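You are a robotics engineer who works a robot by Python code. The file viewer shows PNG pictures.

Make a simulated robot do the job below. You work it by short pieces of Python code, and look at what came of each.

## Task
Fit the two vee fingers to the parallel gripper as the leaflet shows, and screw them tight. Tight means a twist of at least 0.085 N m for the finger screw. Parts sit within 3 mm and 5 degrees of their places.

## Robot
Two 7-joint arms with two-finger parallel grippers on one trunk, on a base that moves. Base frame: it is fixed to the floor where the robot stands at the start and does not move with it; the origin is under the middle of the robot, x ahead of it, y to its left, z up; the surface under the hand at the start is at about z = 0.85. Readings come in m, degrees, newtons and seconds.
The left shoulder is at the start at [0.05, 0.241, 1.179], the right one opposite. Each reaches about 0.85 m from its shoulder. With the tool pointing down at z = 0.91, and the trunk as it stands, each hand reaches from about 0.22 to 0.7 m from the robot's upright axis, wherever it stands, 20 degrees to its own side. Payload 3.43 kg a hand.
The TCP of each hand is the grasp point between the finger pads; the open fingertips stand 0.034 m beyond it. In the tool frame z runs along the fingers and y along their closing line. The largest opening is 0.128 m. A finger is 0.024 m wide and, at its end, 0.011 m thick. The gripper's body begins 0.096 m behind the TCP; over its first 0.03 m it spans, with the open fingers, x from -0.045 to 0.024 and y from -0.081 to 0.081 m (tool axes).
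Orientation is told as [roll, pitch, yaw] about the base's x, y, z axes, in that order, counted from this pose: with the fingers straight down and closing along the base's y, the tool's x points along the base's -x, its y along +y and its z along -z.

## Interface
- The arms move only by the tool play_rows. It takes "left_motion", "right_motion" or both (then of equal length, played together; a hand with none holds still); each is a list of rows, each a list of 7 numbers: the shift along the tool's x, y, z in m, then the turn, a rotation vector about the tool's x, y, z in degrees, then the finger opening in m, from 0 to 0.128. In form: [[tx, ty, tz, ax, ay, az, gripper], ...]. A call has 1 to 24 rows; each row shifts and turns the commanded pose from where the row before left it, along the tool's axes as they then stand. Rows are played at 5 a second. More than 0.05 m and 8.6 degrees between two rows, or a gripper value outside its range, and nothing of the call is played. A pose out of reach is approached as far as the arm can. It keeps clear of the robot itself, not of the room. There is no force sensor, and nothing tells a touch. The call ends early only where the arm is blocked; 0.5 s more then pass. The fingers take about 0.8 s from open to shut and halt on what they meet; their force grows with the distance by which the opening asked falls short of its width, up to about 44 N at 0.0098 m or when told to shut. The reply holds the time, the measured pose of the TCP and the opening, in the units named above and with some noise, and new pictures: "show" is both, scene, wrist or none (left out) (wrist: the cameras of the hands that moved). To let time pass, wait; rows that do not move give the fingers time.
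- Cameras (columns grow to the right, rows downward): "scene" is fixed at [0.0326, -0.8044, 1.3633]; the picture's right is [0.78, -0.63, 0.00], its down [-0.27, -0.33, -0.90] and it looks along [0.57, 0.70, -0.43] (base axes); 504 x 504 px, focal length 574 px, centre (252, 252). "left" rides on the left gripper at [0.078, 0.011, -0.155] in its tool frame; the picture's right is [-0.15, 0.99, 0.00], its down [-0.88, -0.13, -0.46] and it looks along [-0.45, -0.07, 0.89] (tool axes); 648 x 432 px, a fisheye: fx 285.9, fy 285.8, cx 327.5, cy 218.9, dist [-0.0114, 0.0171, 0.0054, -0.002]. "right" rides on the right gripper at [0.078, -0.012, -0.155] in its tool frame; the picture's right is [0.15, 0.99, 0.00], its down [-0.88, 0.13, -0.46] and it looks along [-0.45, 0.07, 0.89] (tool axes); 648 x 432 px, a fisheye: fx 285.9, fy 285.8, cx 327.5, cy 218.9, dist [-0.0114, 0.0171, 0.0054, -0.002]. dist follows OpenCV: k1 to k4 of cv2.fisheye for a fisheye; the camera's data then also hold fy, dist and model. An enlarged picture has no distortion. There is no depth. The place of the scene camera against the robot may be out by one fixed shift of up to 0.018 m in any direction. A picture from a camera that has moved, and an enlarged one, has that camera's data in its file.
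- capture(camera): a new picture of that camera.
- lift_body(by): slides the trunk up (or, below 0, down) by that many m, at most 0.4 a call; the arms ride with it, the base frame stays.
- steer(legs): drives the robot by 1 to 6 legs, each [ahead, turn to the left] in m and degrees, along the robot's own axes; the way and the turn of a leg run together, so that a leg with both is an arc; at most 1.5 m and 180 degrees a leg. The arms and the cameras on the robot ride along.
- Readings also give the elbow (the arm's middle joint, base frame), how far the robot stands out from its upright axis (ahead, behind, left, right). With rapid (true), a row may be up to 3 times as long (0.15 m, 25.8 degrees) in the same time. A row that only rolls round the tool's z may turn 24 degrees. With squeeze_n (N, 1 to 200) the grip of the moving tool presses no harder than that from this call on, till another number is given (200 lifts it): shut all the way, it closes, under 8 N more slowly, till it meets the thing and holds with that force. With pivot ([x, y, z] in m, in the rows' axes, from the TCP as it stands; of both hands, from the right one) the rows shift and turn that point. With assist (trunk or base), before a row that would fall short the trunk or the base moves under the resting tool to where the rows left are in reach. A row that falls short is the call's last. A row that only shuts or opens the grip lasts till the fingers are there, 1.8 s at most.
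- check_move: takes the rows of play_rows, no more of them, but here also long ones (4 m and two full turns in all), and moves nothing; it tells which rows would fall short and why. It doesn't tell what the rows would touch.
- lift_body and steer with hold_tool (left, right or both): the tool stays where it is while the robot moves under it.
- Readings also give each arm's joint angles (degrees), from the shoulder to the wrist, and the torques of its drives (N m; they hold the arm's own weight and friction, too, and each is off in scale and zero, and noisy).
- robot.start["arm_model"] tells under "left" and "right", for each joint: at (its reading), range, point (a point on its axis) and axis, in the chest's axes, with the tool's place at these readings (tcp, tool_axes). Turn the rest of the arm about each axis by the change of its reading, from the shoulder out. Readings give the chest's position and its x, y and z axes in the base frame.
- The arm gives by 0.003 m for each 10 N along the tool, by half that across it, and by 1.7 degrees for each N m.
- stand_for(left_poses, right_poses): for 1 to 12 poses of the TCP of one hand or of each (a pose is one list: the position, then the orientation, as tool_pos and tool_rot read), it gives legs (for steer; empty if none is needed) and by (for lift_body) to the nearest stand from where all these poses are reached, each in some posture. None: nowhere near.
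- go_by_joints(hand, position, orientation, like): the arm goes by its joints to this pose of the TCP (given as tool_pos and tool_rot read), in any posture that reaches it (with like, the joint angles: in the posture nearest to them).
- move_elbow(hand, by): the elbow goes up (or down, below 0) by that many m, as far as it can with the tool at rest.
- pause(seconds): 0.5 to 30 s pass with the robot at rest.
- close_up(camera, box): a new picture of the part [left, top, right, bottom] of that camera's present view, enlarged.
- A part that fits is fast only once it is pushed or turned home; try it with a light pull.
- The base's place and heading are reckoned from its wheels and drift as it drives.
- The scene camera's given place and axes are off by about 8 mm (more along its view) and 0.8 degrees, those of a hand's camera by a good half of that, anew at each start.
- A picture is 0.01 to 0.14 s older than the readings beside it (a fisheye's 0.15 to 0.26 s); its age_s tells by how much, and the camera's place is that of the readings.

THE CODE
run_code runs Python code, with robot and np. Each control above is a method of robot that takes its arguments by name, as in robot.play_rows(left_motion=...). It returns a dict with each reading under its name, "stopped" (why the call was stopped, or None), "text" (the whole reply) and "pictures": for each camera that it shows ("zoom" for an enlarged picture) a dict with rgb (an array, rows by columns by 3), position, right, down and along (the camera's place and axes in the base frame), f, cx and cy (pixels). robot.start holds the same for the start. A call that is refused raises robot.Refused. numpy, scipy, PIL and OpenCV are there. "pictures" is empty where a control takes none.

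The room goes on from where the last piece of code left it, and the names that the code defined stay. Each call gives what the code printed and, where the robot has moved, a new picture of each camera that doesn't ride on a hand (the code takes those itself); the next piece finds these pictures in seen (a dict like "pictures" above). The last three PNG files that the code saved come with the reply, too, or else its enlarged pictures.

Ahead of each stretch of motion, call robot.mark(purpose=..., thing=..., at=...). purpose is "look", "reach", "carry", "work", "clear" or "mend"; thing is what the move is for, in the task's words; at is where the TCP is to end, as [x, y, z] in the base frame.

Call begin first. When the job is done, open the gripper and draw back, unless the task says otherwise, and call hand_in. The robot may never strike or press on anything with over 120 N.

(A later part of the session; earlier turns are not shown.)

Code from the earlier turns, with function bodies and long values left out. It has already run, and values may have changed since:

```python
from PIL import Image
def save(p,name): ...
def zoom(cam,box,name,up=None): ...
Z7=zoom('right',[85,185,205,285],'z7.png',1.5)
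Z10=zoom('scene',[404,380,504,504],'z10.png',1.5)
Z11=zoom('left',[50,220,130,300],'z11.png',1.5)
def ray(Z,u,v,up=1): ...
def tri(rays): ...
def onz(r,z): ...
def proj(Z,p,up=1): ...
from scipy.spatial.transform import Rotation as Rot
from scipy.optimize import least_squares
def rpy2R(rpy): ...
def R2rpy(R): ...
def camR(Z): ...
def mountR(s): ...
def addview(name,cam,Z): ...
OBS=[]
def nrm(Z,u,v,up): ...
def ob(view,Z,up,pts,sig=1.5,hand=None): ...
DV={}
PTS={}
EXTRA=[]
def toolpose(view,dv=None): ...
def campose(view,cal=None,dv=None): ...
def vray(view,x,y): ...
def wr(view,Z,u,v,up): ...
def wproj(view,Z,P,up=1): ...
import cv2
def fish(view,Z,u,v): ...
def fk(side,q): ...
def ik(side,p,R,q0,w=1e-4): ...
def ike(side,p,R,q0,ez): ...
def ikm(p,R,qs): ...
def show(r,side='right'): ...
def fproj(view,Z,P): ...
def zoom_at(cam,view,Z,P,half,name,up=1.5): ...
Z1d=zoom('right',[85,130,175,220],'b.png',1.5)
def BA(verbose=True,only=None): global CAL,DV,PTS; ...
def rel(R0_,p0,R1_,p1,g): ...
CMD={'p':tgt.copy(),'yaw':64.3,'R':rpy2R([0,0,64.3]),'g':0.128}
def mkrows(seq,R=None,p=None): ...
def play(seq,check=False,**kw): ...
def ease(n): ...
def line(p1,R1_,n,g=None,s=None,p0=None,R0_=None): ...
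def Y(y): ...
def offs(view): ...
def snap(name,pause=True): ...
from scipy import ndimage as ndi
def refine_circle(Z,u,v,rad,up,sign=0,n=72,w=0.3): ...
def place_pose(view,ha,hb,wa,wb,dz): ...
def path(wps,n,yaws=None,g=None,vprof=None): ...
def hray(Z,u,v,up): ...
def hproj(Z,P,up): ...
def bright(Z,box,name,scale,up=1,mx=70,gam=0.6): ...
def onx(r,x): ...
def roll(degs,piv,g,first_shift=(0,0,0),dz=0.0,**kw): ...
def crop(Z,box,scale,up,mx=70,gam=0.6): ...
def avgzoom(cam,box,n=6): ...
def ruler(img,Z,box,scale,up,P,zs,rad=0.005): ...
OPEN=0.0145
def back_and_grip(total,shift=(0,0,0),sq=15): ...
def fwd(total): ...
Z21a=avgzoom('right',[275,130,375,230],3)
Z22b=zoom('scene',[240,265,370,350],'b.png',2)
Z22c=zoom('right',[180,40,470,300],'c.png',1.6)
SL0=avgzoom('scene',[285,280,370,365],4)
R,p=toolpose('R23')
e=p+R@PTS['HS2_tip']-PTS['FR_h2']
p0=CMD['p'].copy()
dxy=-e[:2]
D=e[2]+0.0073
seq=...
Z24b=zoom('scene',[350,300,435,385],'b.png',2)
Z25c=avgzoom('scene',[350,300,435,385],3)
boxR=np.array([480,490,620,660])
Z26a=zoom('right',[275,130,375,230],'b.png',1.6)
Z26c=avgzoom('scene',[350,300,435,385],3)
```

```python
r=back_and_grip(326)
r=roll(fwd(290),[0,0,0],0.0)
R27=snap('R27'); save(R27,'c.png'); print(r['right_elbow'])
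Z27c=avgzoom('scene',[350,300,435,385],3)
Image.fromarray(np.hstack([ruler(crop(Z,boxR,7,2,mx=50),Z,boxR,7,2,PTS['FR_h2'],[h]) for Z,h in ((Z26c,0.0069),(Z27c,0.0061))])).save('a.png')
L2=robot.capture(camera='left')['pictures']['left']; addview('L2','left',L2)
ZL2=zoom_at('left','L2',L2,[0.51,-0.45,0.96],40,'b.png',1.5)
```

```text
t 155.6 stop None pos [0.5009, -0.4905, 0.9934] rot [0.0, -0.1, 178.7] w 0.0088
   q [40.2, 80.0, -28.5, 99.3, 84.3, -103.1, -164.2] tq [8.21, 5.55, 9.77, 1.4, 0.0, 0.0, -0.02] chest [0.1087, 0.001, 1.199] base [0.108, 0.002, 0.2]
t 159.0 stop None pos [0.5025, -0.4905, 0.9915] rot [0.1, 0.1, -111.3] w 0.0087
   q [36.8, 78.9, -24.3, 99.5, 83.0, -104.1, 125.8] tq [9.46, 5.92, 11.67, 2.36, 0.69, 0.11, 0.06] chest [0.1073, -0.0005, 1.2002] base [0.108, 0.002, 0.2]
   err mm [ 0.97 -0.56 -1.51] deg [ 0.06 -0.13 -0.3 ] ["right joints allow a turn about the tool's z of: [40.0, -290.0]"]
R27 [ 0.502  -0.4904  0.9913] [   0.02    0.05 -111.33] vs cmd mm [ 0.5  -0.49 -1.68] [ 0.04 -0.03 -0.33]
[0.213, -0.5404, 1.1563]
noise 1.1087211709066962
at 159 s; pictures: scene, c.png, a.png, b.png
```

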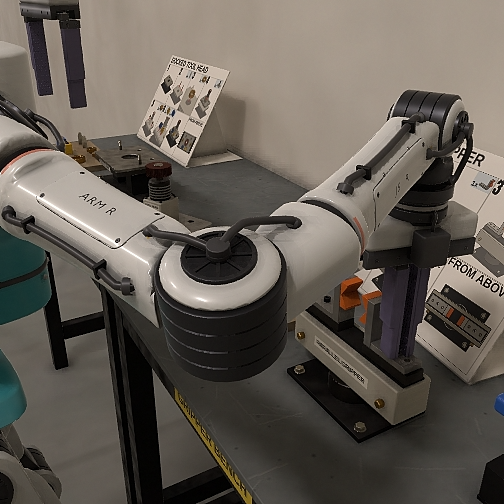

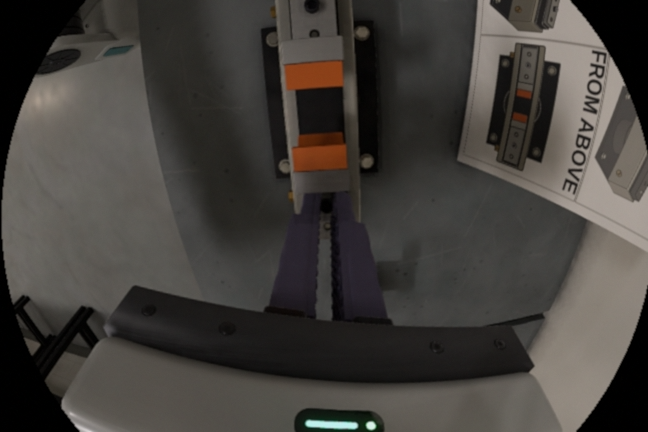

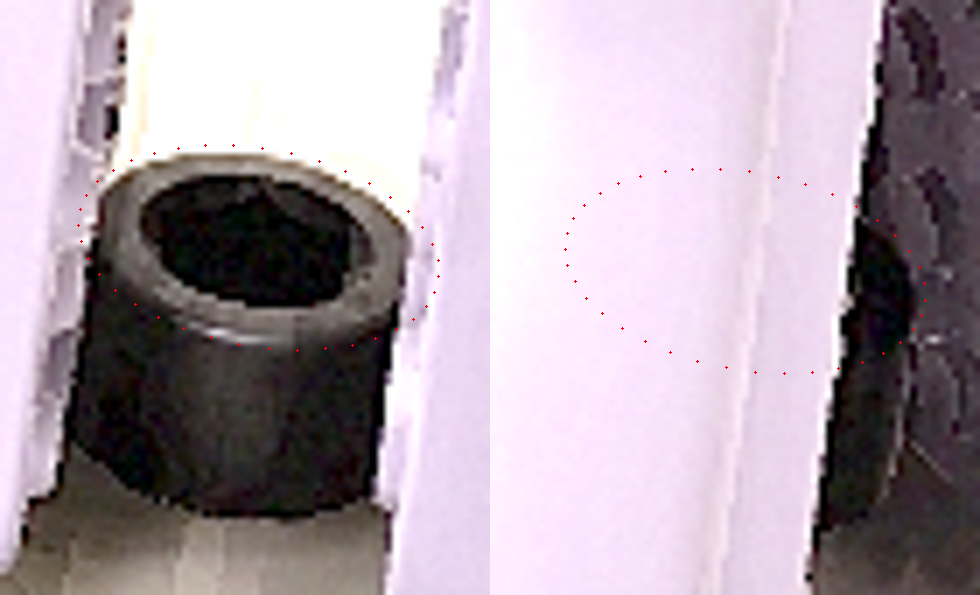

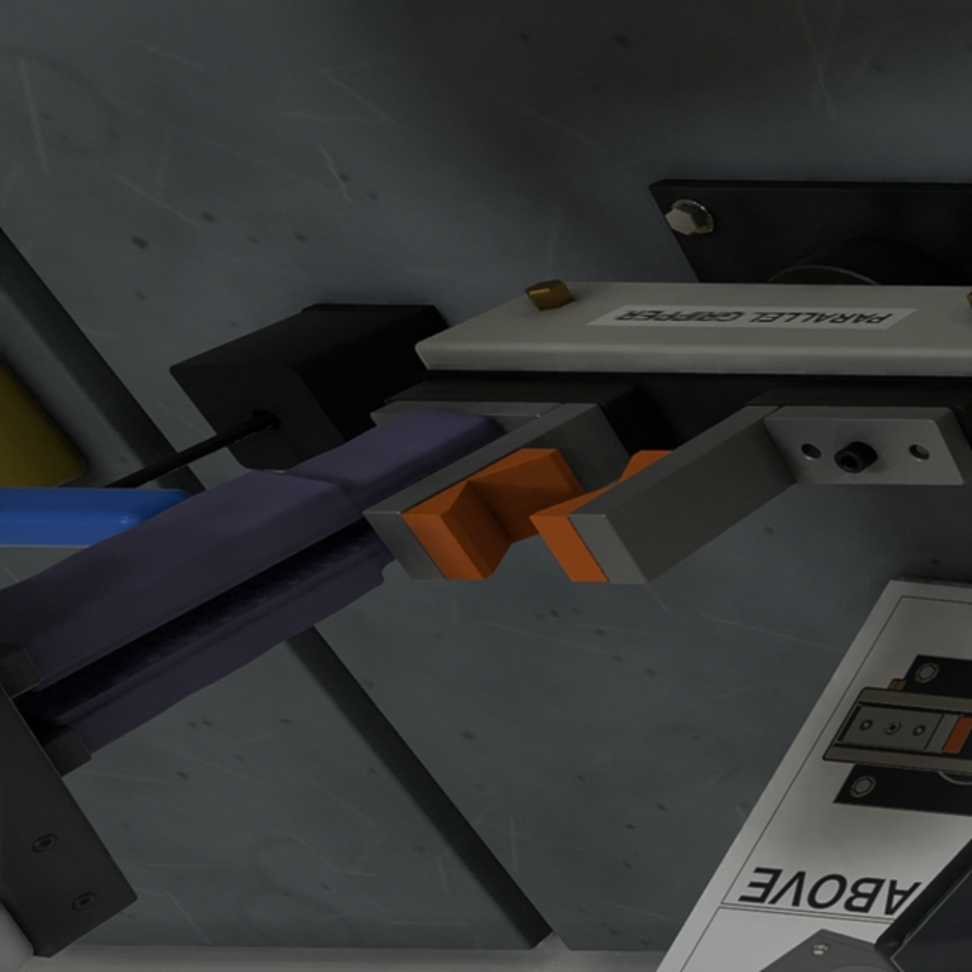

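```python
def bluemask(Z):
    im=ndi.gaussian_filter(Z['rgb'].astype(float),(0.7,0.7,0)); return (im[...,2]-im[...,0]>0.45*im[...,2])&(im[...,2]>35)&(im[...,1]>im[...,0]*1.1)
def edgepts(Z,keep,step=6):
    m=bluemask(Z).astype(np.uint8); cs,_=cv2.findContours(m,cv2.RETR_EXTERNAL,cv2.CHAIN_APPROX_NONE); c=max(cs,key=len)[::step,0,:]+0.5
    return np.array([q for q in c if keep(*q)])
def sdf(P,h,rr):
    q=np.abs(P)-(h-rr); return np.linalg.norm(np.maximum(q,0),axis=-1)+np.minimum(q.max(-1),0)-rr
def raymin(o,d,c,R,h,rr):
    t0=((c-o)*d).sum(-1); ts=t0[:,None]+np.linspace(-0.055,0.055,441)[None]
    P=(o[:,None]+ts[...,None]*d[:,None]-c)@R
    return sdf(P,h,rr).min(1)
KR=[]
for view,Z,keep in [('R1',Z1d,lambda u,v:True),('R0',Z7,lambda u,v:u*1.5<470),('L0',Z11,lambda u,v:u*1.5>385),('S',Z10,lambda u,v:u*1.5<745)]:
    E=edgepts(Z,keep); KR+=[wr(view,Z,u,v,1) for u,v in E]; print(view,len(E))
o=np.array([k[0] for k in KR]); d=np.array([k[1] for k in KR])
def kres(x): return raymin(o,d,x[:3],Rot.from_euler('xyz',[0,x[8],x[3]],degrees=True).as_matrix(),x[4:7],x[7])*1000
s=least_squares(kres,[0.504,-0.651,0.96,81,0.045,0.008,0.008,0.004,0],x_scale=[1e-3]*3+[1]+[1e-3]*4+[1],diff_step=None,loss='soft_l1',f_scale=0.5)
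print(s.x,np.std(s.fun),PTS['keyhole']); KEY=s.x
for z in (0.985,1.04):
    print(robot.check_move(right_motion=mkrows([(np.r_[CMD['p'][:2],1.03],CMD['R'],0.03),(np.array([0.504,-0.651,1.04]),Y(-99),0.03),(np.array([0.504,-0.651,z]),Y(-99),0.03)]))['text'])
```

```text
R1 126
R0 55
L0 49
S 17
[ 0.5054 -0.6532  0.9612 80.1443  0.041   0.0076  0.0091  0.0045  1.2803] 0.2331441289984574 [ 0.5055 -0.6534  0.8996]
every row is in reach
every row is in reach
at 159 s; pictures: scene
```

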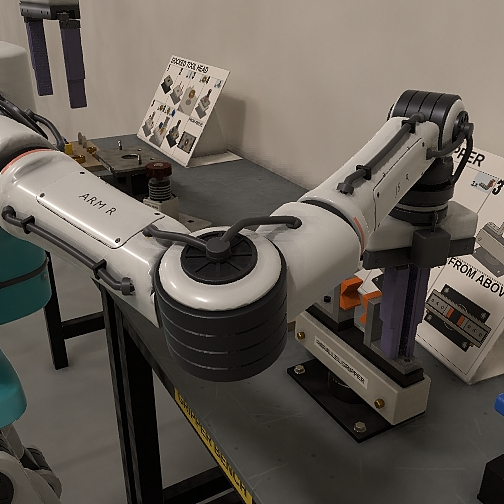

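```python
p0=CMD['p'].copy(); y0=R2rpy(CMD['R'])[2]
robot.mark(purpose='clear',thing='second finger screw',at=[float(p0[0]),float(p0[1]),1.02])
r=play([(p0,CMD['R'],OPEN)])
tg=np.array([0.5054,-0.6532,0.983])
wps=[[p0[0],p0[1]-0.001,1.010],[0.502,-0.525,1.029],[0.504,-0.60,1.034],[0.5053,-0.648,1.022],[tg[0],tg[1],1.005],tg]
n=15; ys=y0+(-99.5-y0)*np.r_[0,0,ease(8),1,1,1,1,1]
seq=path(wps,n,yaws=ys,g=0.036)
for i in range(3): seq[i]=(seq[i][0],seq[i][1],OPEN)
for s,y in zip(seq,ys): print(np.round(s[0],3),round(y),end=' ')
robot.mark(purpose='reach',thing='hex key',at=[float(x) for x in tg])
r=play(seq,check=True)
R28=snap('R28'); print(r['right_elbow'])
Z28a=zoom('right',[235,120,415,300],'a.png',1.6)
Z28b=avgzoom('scene',[350,300,435,385],4); Image.fromarray(Z28b['rgb'].astype(np.uint8)).resize((1008,1008),Image.BICUBIC).save('b.png')
save(R28,'c.png')
```

```text
t 160.3 stop None pos [0.5015, -0.489, 0.9942] rot [0.1, 0.1, -111.3] w 0.0146
   q [36.8, 78.9, -24.2, 99.7, 83.2, -104.2, 126.0] tq [7.48, 6.31, 9.75, 1.25, 0.06, 0.05, 0.0] chest [0.1079, 0.0007, 1.201] base [0.108, 0.002, 0.2]
   err mm [-0.03  0.94  1.19] deg [ 0.06 -0.13 -0.3 ]
[ 0.502 -0.49   0.996] -111 [ 0.502 -0.49   1.006] -111 [ 0.502 -0.495  1.016] -111 [ 0.502 -0.515  1.027] -109 [ 0.502 -0.536  1.03 ] -107 [ 0.503 -0.556  1.032] -105 [ 0.503 -0.577  1.033] -103 [ 0.504 -0.597  1.034] -101 [ 0.505 -0.62   1.032] -100 [ 0.505 -0.641  1.026] -100 [ 0.505 -0.651  1.017] -100 [ 0.505 -0.653  1.001] -100 [ 0.505 -0.653  0.991] -100 [ 0.505 -0.653  0.985] -100 [ 0.505 -0.653  0.983] -100 t 163.6 stop None pos [0.5054, -0.6522, 0.9828] rot [-0.1, -0.1, -99.9] w 0.0358
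   q [45.9, 74.8, -25.4, 64.0, 70.4, -104.2, 80.5] tq [8.62, 7.07, 8.28, 2.88, 0.1, 0.01, 0.07] chest [0.108, 0.0006, 1.201] base [0.108, 0.002, 0.2]
   err mm [ 0.   1.  -0.2] deg [-0.08  0.12 -0.4 ]
R28 [ 0.5058 -0.6518  0.9823] [ -0.07  -0.09 -99.87] vs cmd mm [ 0.42  1.36 -0.68] [-0.08  0.09 -0.37]
[0.2367, -0.5363, 1.1521]
noise 1.1074597592590774
at 164 s; pictures: scene, a.png, b.png, c.png
```

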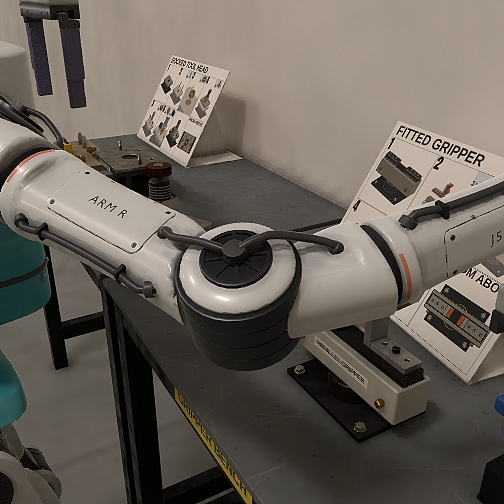

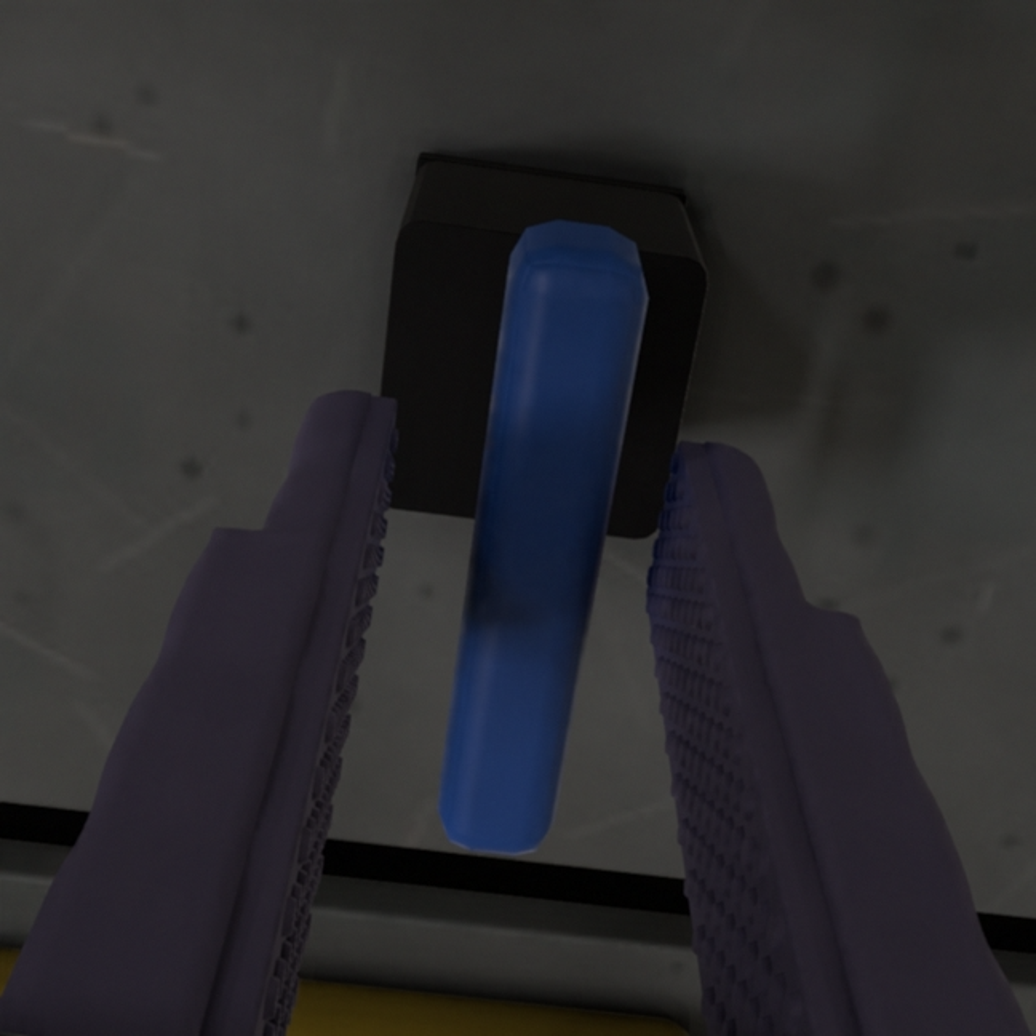

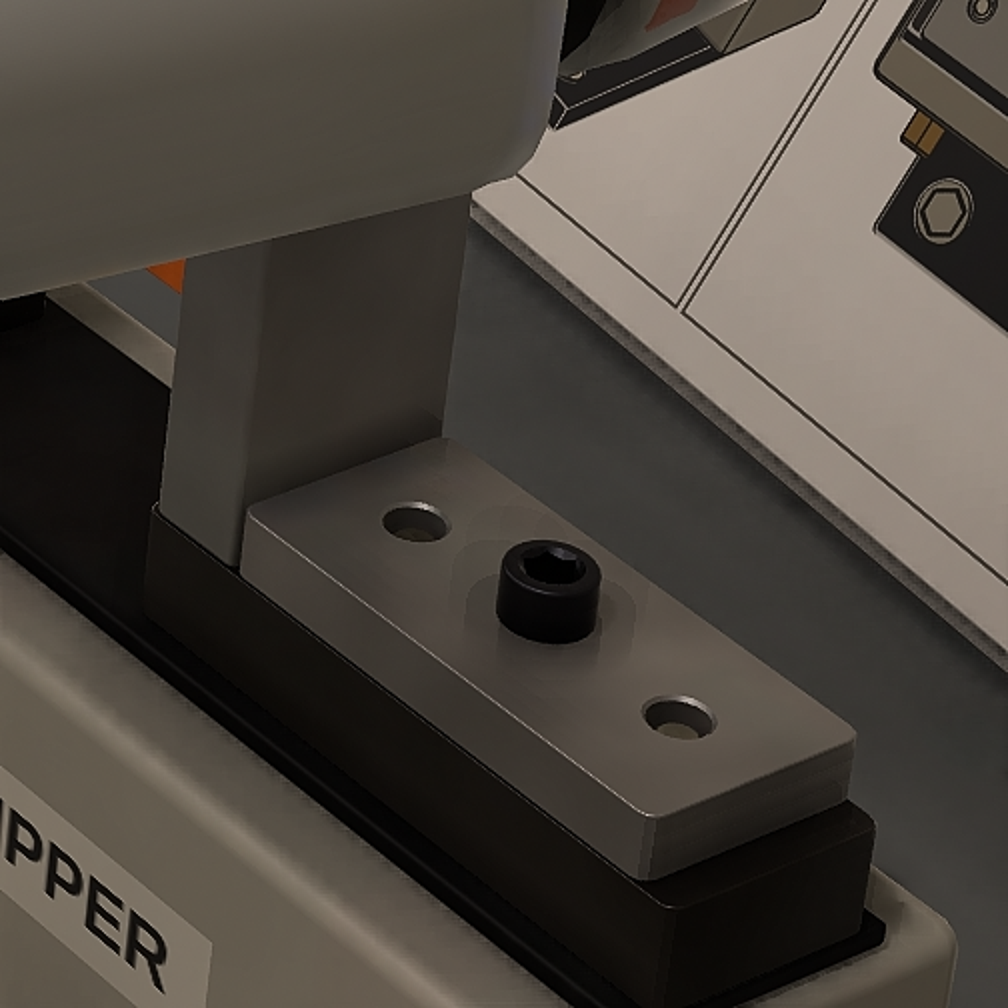

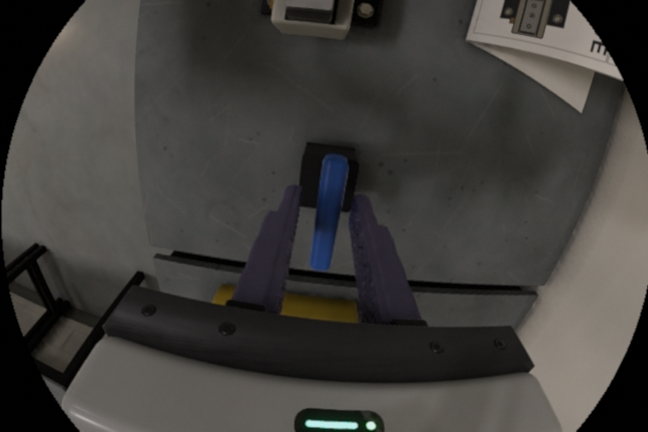

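```python
E=edgepts(Z28a,lambda u,v:True,step=8); KR2=KR+[wr('R28',Z28a,u,v,1) for u,v in E]
o=np.array([k[0] for k in KR2]); d=np.array([k[1] for k in KR2])
s=least_squares(kres,KEY,x_scale=[1e-3]*3+[1]+[1e-3]*4+[1],loss='soft_l1',f_scale=0.5); print(s.x,np.std(s.fun)); KEY2=s.x
R,p=toolpose('R28'); print('in hand',R.T@(KEY2[:3]-p)*1000)
def handle_in_hand(Z,x0,keep=lambda u,v:True,freez=False):
    E=edgepts(Z,keep,step=4); rr=[hray(Z,u,v,1) for u,v in E]; o=np.array([k[0] for k in rr]); d=np.array([k[1] for k in rr])
    f=lambda x: np.r_[raymin(o,d,x[:3],Rot.from_euler('xyz',[0,x[4],x[3]],degrees=True).as_matrix(),KEY2[4:7],KEY2[7])*1000,(x[2]-x0[2])/0.0003,(x[4]-x0[4])/1.0]
    s=least_squares(f,x0,x_scale=[1e-3]*3+[1,1],loss='soft_l1',f_scale=0.3); return s.x,np.std(s.fun)
h0=np.r_[R.T@(KEY2[:3]-p),0,0]; hk,sd=handle_in_hand(Z28a,h0); print(hk*[1000,1000,1000,1,1],sd)
print('block corners',[onz(hray(Z28a,*a,1.6),p[2]-0.8996)*1000 for a in((398,222),(708,260),(655,540))])
def rectify(view,Z,P,half=0.0065,n=480,mx=40,gam=0.6):
    xs=np.linspace(-half,half,n); X,Yv=np.meshgrid(xs,-xs); W=np.stack([P[0]+X,P[1]+Yv,np.full_like(X,P[2])],-1)
    R,p=campose(view); q=(W-p)@R; u=Z['cx']+Z['f']*q[...,0]/q[...,2]-0.5; v=Z['cy']+Z['f']*q[...,1]/q[...,2]-0.5
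    g=ndi.map_coordinates(Z['rgb'].astype(float).mean(2),[v,u],order=3)
    return np.clip((np.maximum(g,0)/mx)**gam*255,0,255).astype(np.uint8)
SR=PTS['FR_h2']+[0,0,0.0061]; SL=PTS['FL_h2']+[0,0,0.00614]
Z28b=avgzoom('scene',[350,300,435,385],8)
Image.fromarray(np.hstack([rectify('S',SL0,SL),rectify('S',Z28b,SR)])).save('a.png')
Z27a=None
Image.fromarray(np.hstack([rectify('R21',Z21a,SL,mx=25),rectify('R26',Z26a,SR+[0,0,0.0008],mx=25)])).save('b.png')
```

```text
[ 0.5065 -0.6545  0.9597 80.9706  0.0419  0.0073  0.0091  0.004  -0.0691] 0.4771193131059108
in hand [-2.442   1.1023 22.6141]
[-2.1877  1.3208 22.5822 -0.5948 -0.2421] 0.5343588601878002
block corners [array([ 22.5495, -23.6177,  82.7152]), array([23.8895, 25.2411, 82.7152]), array([-25.4406,  26.1045,  82.7152])]
noise 1.1067068208043533
at 164 s; pictures: a.png, b.png
```

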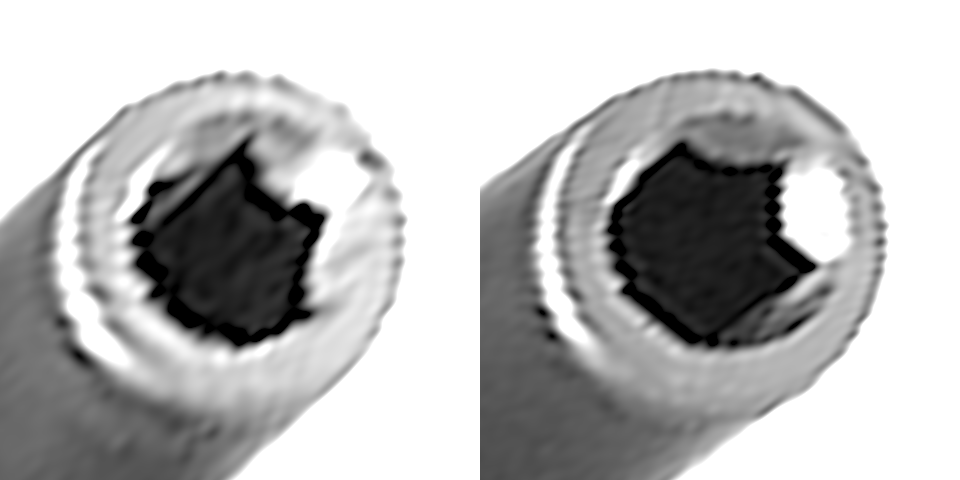

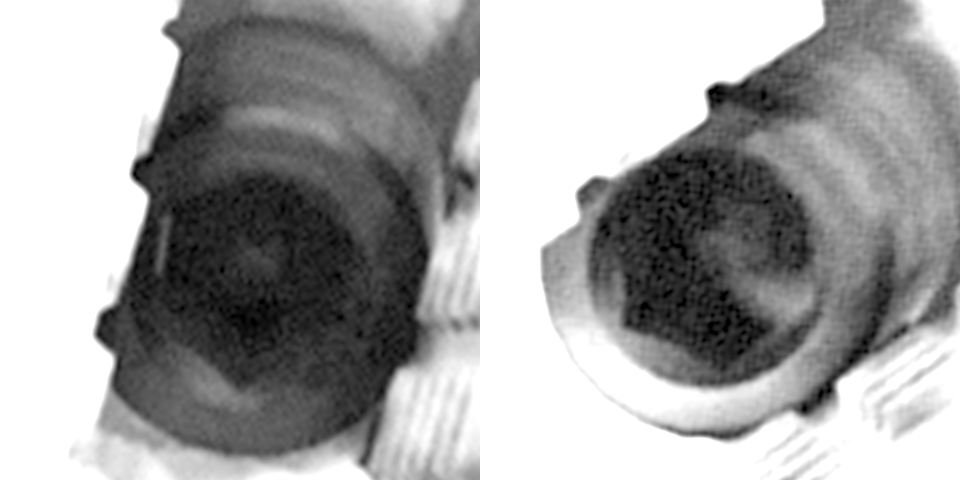

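```python
p1=CMD['p']+CMD['R']@[-0.0015,0.0012,0]; R1_=Rot.from_euler('z',0.6,degrees=True).as_matrix()@CMD['R']
r=play([(p1,R1_,0.036),(p1,R1_,0.0)],squeeze_n=25)
R29=snap('R29')
Z29a=zoom('right',[235,120,415,300],'a.png',1.6)
KEYHOME=(CMD['p'].copy(),CMD['R'].copy())
hk,sd=handle_in_hand(Z29a,np.r_[0,0,0.022,0,0],keep=lambda u,v: v*1.6<400 or v*1.6>800); print(hk*[1000,1000,1000,1,1],sd)
L3=robot.capture(camera='left')['pictures']['left']; addview('L3','left',L3)
ZL3=zoom_at('left','L3',L3,[0.505,-0.60,0.93],32,'b.png',1.5)
```

```text
t 165.8 stop None pos [0.5048, -0.6546, 0.9825] rot [-0.1, -0.1, -99.1] w 0.0152
   q [46.7, 74.4, -25.6, 63.1, 69.8, -104.3, 79.0] tq [8.78, 6.71, 7.97, 2.37, 0.0, -0.02, -0.03] chest [0.108, 0.0006, 1.201] base [0.108, 0.002, 0.2]
   err mm [-1.54  0.28 -0.5 ] deg [-0.08  0.11 -0.2 ]
R29 [ 0.5041 -0.6552  0.9822] [ -0.12  -0.2  -99.01] vs cmd mm [-2.21 -0.34 -0.75] [-0.18  0.15 -0.11]
[ 0.82   -0.1791 22.0055  0.1293  0.2037] 0.3500804022769745
at 166 s; pictures: scene, a.png, b.png
```

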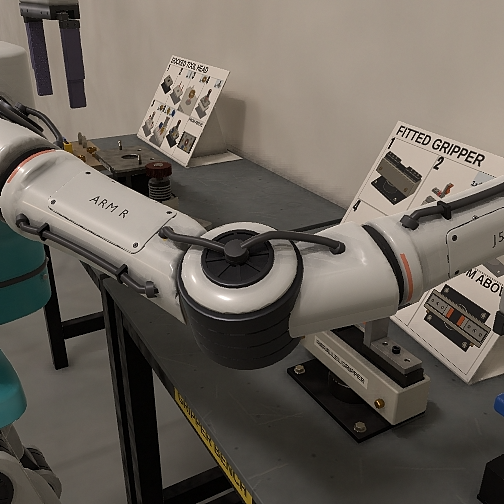

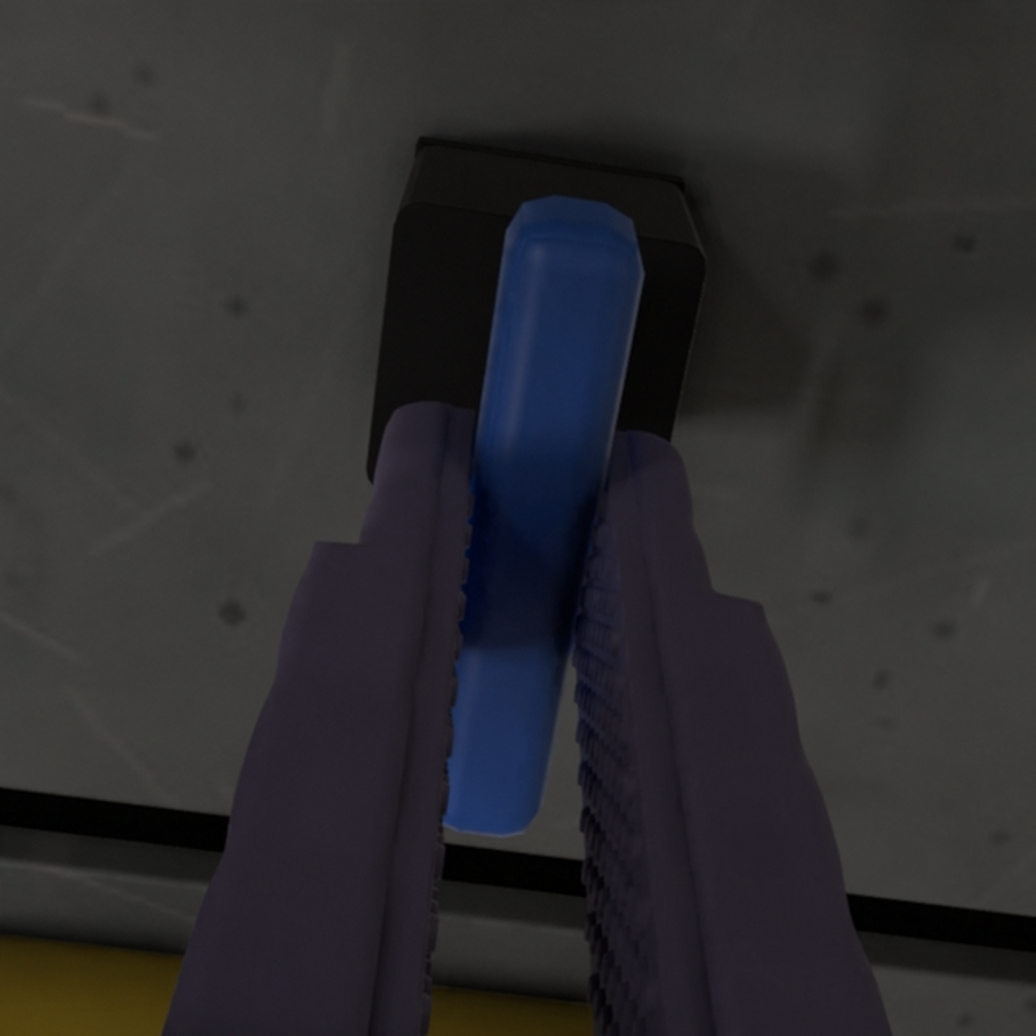

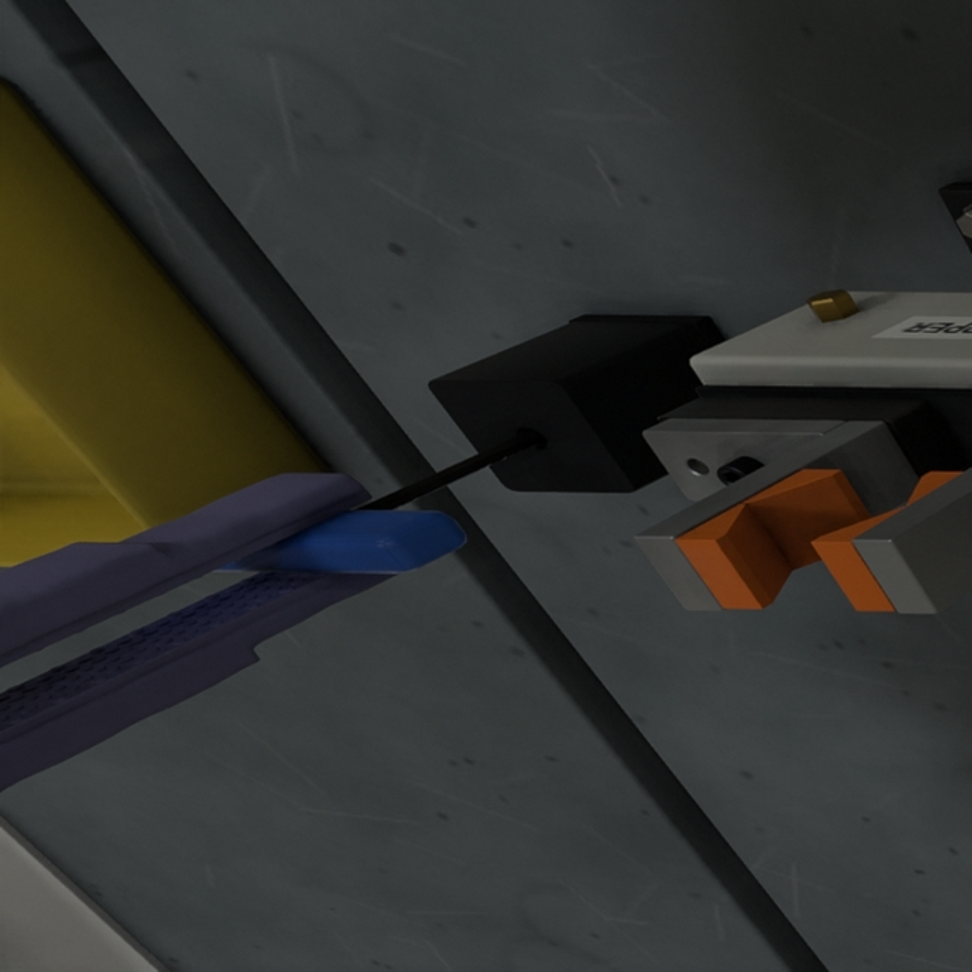

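```python
p0=CMD['p'].copy(); y0=R2rpy(CMD['R'])[2]
tg=np.array([0.4985,-0.4895,1.104])
wps=[[p0[0],p0[1],1.02],[p0[0],p0[1]+0.001,1.05],[0.504,-0.62,1.095],[0.501,-0.55,1.11],tg]
n=20; rate=np.array([0,0,0,0,0,2,5]+[8.4]*10+[7,3.5,1]); rate=rate/rate.sum()*(3-y0); ys=y0+np.cumsum(rate)
seq=path(wps,n,yaws=ys)
for s,y in zip(seq,ys): print(np.round(s[0],3),round(y),end=' ')
print(rate.max()); print(robot.check_move(right_motion=mkrows(seq))['text'])
robot.mark(purpose='carry',thing='hex key',at=[float(x) for x in tg])
r=play(seq,check=True); print(r['right_elbow'])
R30=snap('R30')
Z30a=zoom('right',[235,100,415,280],'a.png',1.6)
Z30b=avgzoom('scene',[350,280,435,365],4); Image.fromarray(Z30b['rgb'].astype(np.uint8)).resize((1008,1008),Image.BICUBIC).save('b.png')
L4=robot.capture(camera='left')['pictures']['left']; addview('L4','left',L4)
ZL4=zoom_at('left','L4',L4,[0.51,-0.44,0.98],32,'c.png',1.6)
```

```text
[ 0.506 -0.655  0.985] -99 [ 0.506 -0.655  0.992] -99 [ 0.506 -0.655  1.004] -99 [ 0.506 -0.655  1.02 ] -99 [ 0.506 -0.655  1.037] -99 [ 0.506 -0.654  1.052] -97 [ 0.506 -0.648  1.068] -92 [ 0.505 -0.637  1.082] -84 [ 0.504 -0.624  1.093] -75 [ 0.504 -0.611  1.099] -67 [ 0.503 -0.596  1.103] -59 [ 0.502 -0.579  1.107] -50 [ 0.502 -0.562  1.109] -42 [ 0.501 -0.546  1.11 ] -33 [ 0.5  -0.53  1.11] -25 [ 0.5   -0.515  1.108] -17 [ 0.499 -0.504  1.107] -8 [ 0.499 -0.496  1.105] -1 [ 0.499 -0.491  1.104] 2 [ 0.499 -0.49   1.104] 3 8.350829268292683
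every row is in reach
t 170.6 stop None pos [0.4991, -0.4888, 1.1035] rot [-0.2, 0.0, 2.5] w 0.0152
   q [89.5, 79.5, -64.2, 94.6, 91.9, -115.3, 13.0] tq [8.5, -0.65, 8.97, 0.51, 0.01, 0.04, 0.04] chest [0.1078, 0.0006, 1.2028] base [0.108, 0.002, 0.2]
   err mm [ 0.6  0.7 -0.5] deg [-0.2  -0.01 -0.5 ]
[0.2356, -0.5432, 1.212]
R30 [ 0.4984 -0.4882  1.104 ] [-0.15 -0.09  2.47] vs cmd mm [-0.11  1.34 -0.01] [-0.15 -0.1  -0.53]
noise 1.106900585679689
at 171 s; pictures: scene, a.png, b.png, c.png
```

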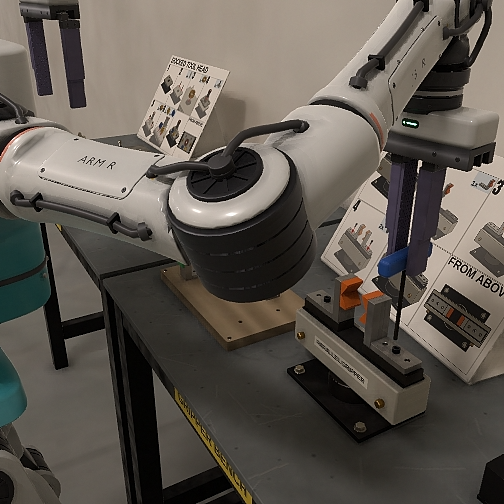

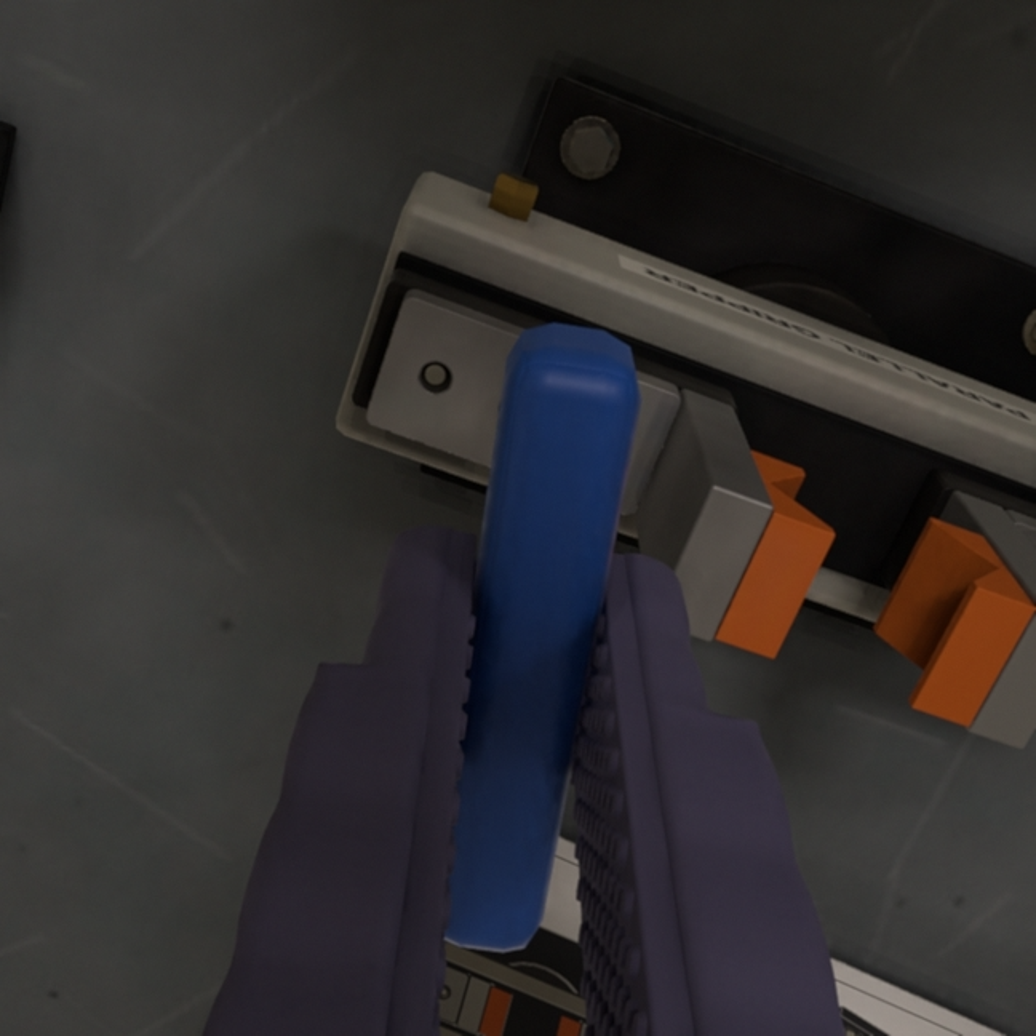

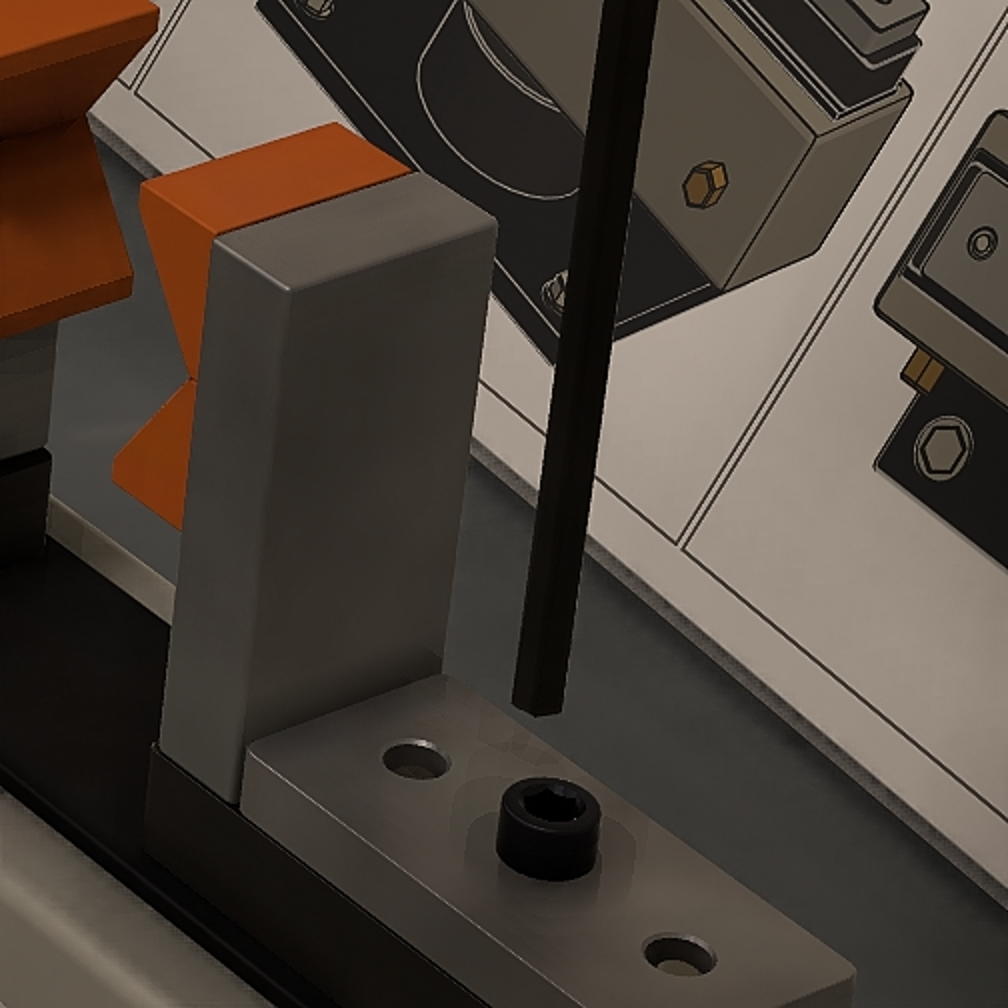

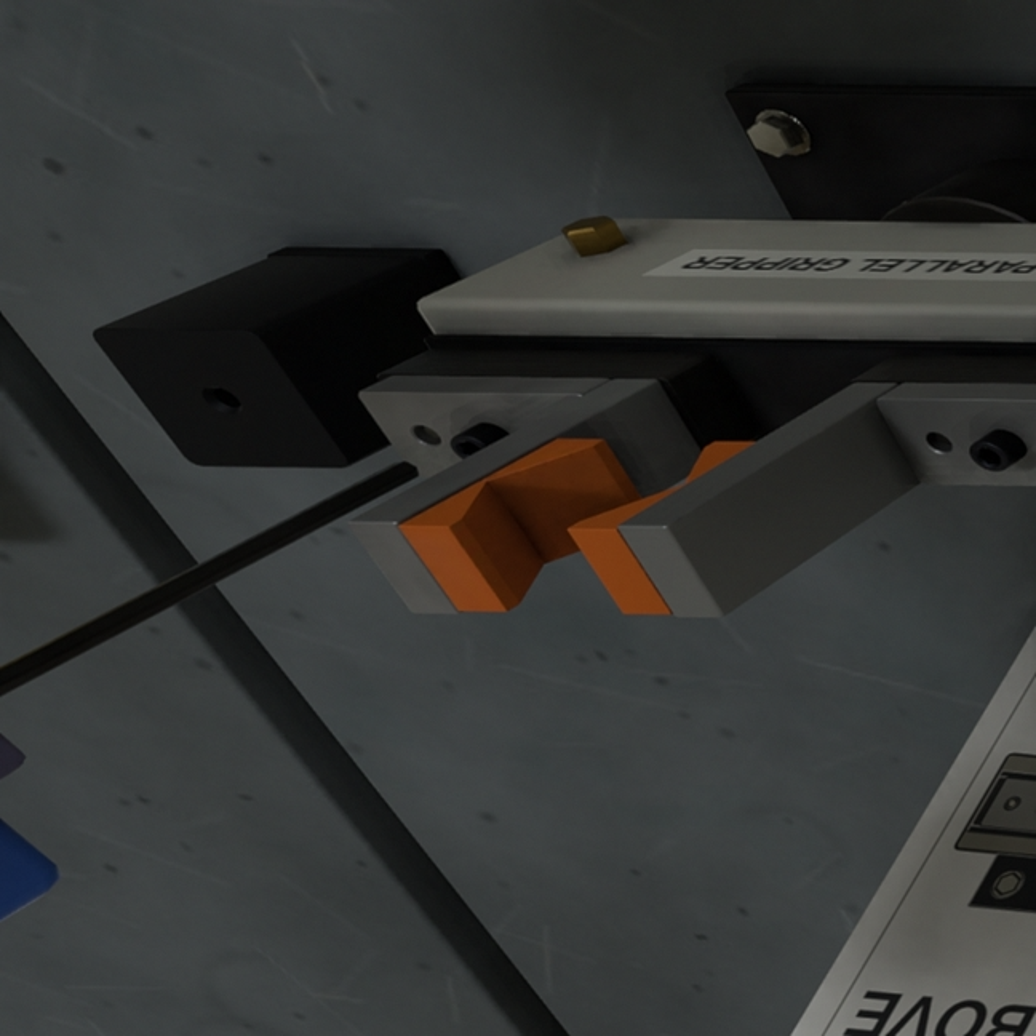

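```python
c=fproj('L4',L4,[0.51,-0.44,0.98]); boxL=[int(round(c[0]-32)),int(round(c[1]-32))]; boxL+= [boxL[0]+64,boxL[1]+64]
ZL4=avgzoom('left',boxL,8)
Image.fromarray(crop(ZL4,[368,400,528,512],10,1.6,mx=60)).save('a.png')
Image.fromarray(crop(Z30b,[480,640,620,890],8,2,mx=50)).save('b.png')
Image.fromarray(crop(ZL4,[912,400,1036,496],10,1.6,mx=60)).save('c.png')
```

```text
noise 1.835738113114011
at 171 s; pictures: a.png, b.png, c.png
```

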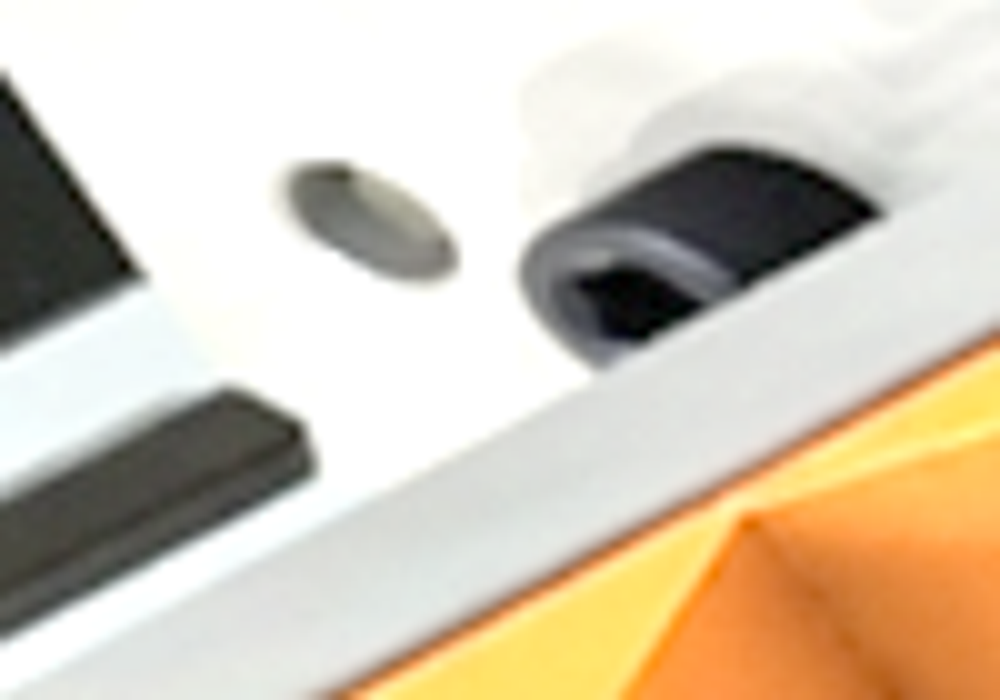

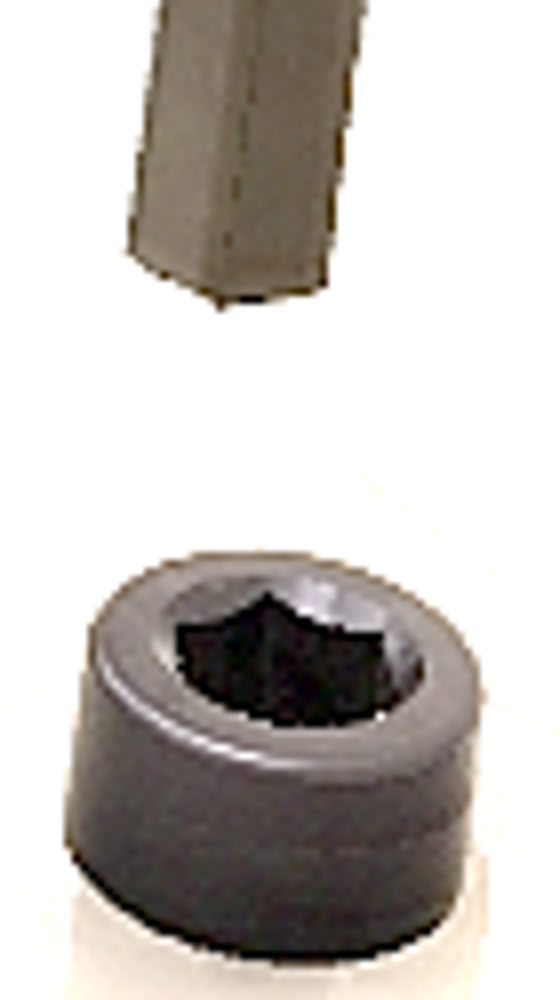

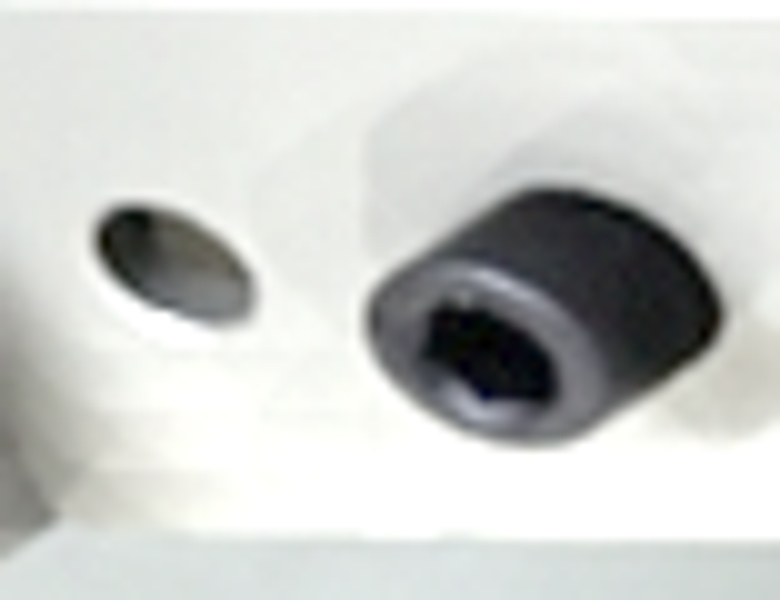

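```python
ob('L4',ZL4,1.6,{'FR_h1':(427.2,435.6),'SRtop':(470,448.3),'SLtop':(989.6,456.3),'keyhole':(222,400)},sig=1.2)
ob('L4',ZL4,1.6,{'boltR':(770,136)},sig=3)
ob('S',Z30b,2,{'SRtop':(551.75,803)},sig=1.2)
ob('R30',Z30a,1.6,{'FR_h1':(436,377),'boltR':(588,150)},sig=1.5)
ob('S',Z22b,2,{'SLtop':(676,425)},sig=1.2)
EXTRA[1:]=[lambda P:np.r_[P['SRtop']-P['FR_h2']-[0,0,0.0061],P['SLtop']-P['FL_h2']-[0,0,0.00614]]/0.0002]
BA(only=['SR','SL','keyhole','FR','FL'])
print('resid L',wproj('L4',ZL4,PTS['SRtop'],1.6)-[470,448.3],wproj('L4',ZL4,PTS['FR_h1'],1.6)-[427.2,435.6],'S',wproj('S',Z30b,PTS['SRtop'],2)-[551.75,803])
def fit_tip(views,x0,RH=0.00287):
    def f(x):
        V=[x[:3]+RH*np.array([np.cos(a),np.sin(a),0]) for a in np.radians(x[3]+60*np.arange(6))]; r=[]
        for view,Z,up,off,pts in views:
            Q=np.array([wproj(view,Z,v,up)-off for v in V])
            for q in pts: r+=list(Q[np.argmin(np.linalg.norm(Q-q,axis=1))]-q)
        return np.array(r)
    best=min((least_squares(f,np.r_[np.array(x0[:3])+[dx,dy,0],th],x_scale=[1e-3]*3+[10]) for th in(5,20,35,50) for dx in(-0.002,0,0.002) for dy in(-0.002,0,0.002)),key=lambda s:s.cost)
    return best.x,best.fun
offL=wproj('L4',ZL4,PTS['SRtop'],1.6)-[470,448.3]; offS=wproj('S',Z30b,PTS['SRtop'],2)-[551.75,803]
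x0=tri([wr('S',Z30b,538,700,2),wr('L4',ZL4,409,471,1.6)]); print(x0)
x,f=fit_tip([('S',Z30b,2,offS,[(511.75,703.75),(535.25,717),(562.25,712)]),('L4',ZL4,1.6,offL,[(404.8,461.9),(416.3,467.5),(418.9,475.5)])],x0[0]); print(x,f)
R,p=toolpose('R30'); TIP=R.T@(x[:3]-p); print('tip in hand',TIP*1000,'rel screw',(x[:3]-PTS['SRtop'])*1000); TIPW=x[:3].copy(); HEXOFF=x[3]-R2rpy(R)[2]; print(HEXOFF)
hk,sd=handle_in_hand(Z30a,np.r_[0,0,0.022,0,0],keep=lambda u,v: v*1.6<520 or v*1.6>930); print(hk*[1000,1000,1000,1,1],sd)
```

```text
cost 63.7 426
scene [-18.5  -13.66  -6.97] [-0.215  0.037 -0.239] sd [1.4  0.95 1.18] [0.07 0.08 0.08]
right [ 5.97 -0.48  2.72] [ 0.095  0.2   -0.219] sd [0.37 0.34 0.55] [0.08 0.08 0.08]
R14 [ 1.   -0.82 -0.23] [ 0.004 -0.038  0.057]
R16 [-0.79  0.17  0.15] [ 0.007  0.018 -0.   ]
R22 [ 0.05  0.55 -0.7 ] [ 0.004 -0.016 -0.031]
R23 [ 0.09  0.59 -0.06] [ 0.009 -0.003 -0.003]
R30 [ 0.12 -0.03  0.22] [ 0.043  0.012 -0.012]
L4 [-0.05  0.04 -0.21] [ 0.038  0.018 -0.014]
keyhole [ 505.78 -653.8   899.04] [0.7 1.1 1.2]
FL_h2 [ 523.25 -354.96  956.47] [0.3 0.3 0.6]
FL_h1 [ 526.35 -336.19  956.53] [0.3 0.3 0.6]
FR_h2 [ 501.65 -489.31  956.55] [0.3 0.3 0.6]
FR_h3 [ 504.7  -470.49  956.55] [0.3 0.3 0.6]
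FR_h1 [ 498.75 -507.86  956.35] [0.4 0.3 0.6]
SRtop [ 501.54 -489.29  962.75] [0.3 0.3 0.6]
SLtop [ 523.18 -354.88  962.58] [0.3 0.3 0.6]
resid L [0.6933 0.7708] [-0.2551 -1.0456] S [0.17   0.2916]
(array([ 0.4987, -0.4883,  0.976 ]), array([0.3091, 0.3091]))
[ 0.4983 -0.4885  0.976  30.1475] [ 0.0956 -1.0326  0.0888 -1.3089  0.9063  1.1405 -0.0544 -2.5835  0.5562 -0.9689 -0.0186 -0.4711]
tip in hand [  0.4261  -0.0832 128.2648] rel screw [-3.2587  0.7669 13.2006]
27.692731163568137
[ 0.9185 -0.0199 22.0207  0.1935  0.5621] 0.1678061284634133
at 171 s; pictures: none, as the robot has not moved
```

```python
def tipmove(dtip,dyaw,fs,zs=None):
    """rows that shift the key's tip by dtip (base) and turn about it"""
    P0=CMD['p']+CMD['R']@TIP; out=[]
    for i,f in enumerate(fs):
        Rn=Rot.from_euler('z',dyaw*f,degrees=True).as_matrix()@CMD['R']; dd=np.array(dtip)*f
        if zs is not None: dd[2]=dtip[2]*zs[i]
        out.append((P0+dd-Rn@TIP,Rn,0.0))
    return out
dt=PTS['SRtop']+[0,0,0.0015]-TIPW
robot.mark(purpose='work',thing='second finger screw',at=[0.5016,-0.4893,1.088])
r=play(tipmove(dt,15.5,[0.2,0.6,0.9,1,1],[0.1,0.35,0.65,0.9,1]))
R31=snap('R31')
Z31b=avgzoom('scene',[350,280,435,365],4); Image.fromarray(crop(Z31b,[480,700,620,890],8,2,mx=50)).save('b.png')
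L5=robot.capture(camera='left')['pictures']['left']; addview('L5','left',L5)
ZL5=avgzoom('left',boxL,8); Image.fromarray(crop(ZL5,[368,400,528,512],10,1.6,mx=60)).save('a.png')
```

```text
t 172.3 stop None pos [0.5037, -0.4893, 1.0919] rot [0.1, 0.1, 18.5] w 0.0152
   q [87.5, 79.7, -64.3, 94.7, 91.5, -113.4, -3.1] tq [8.74, 0.28, 9.16, 0.35, -0.04, 0.04, 0.06] chest [0.1077, 0.0006, 1.2028] base [0.108, 0.002, 0.2]
   err mm [ 1.98  0.86 -0.4 ] deg [ 0.06  0.13 -0.  ]
R31 [ 0.5032 -0.4878  1.0908] [ 0.    0.09 18.34] vs cmd mm [ 1.46  2.35 -1.52] [-0.03  0.09 -0.16]
noise 1.1075817526334553
noise 2.531049870410701
at 173 s; pictures: scene, b.png, a.png
```

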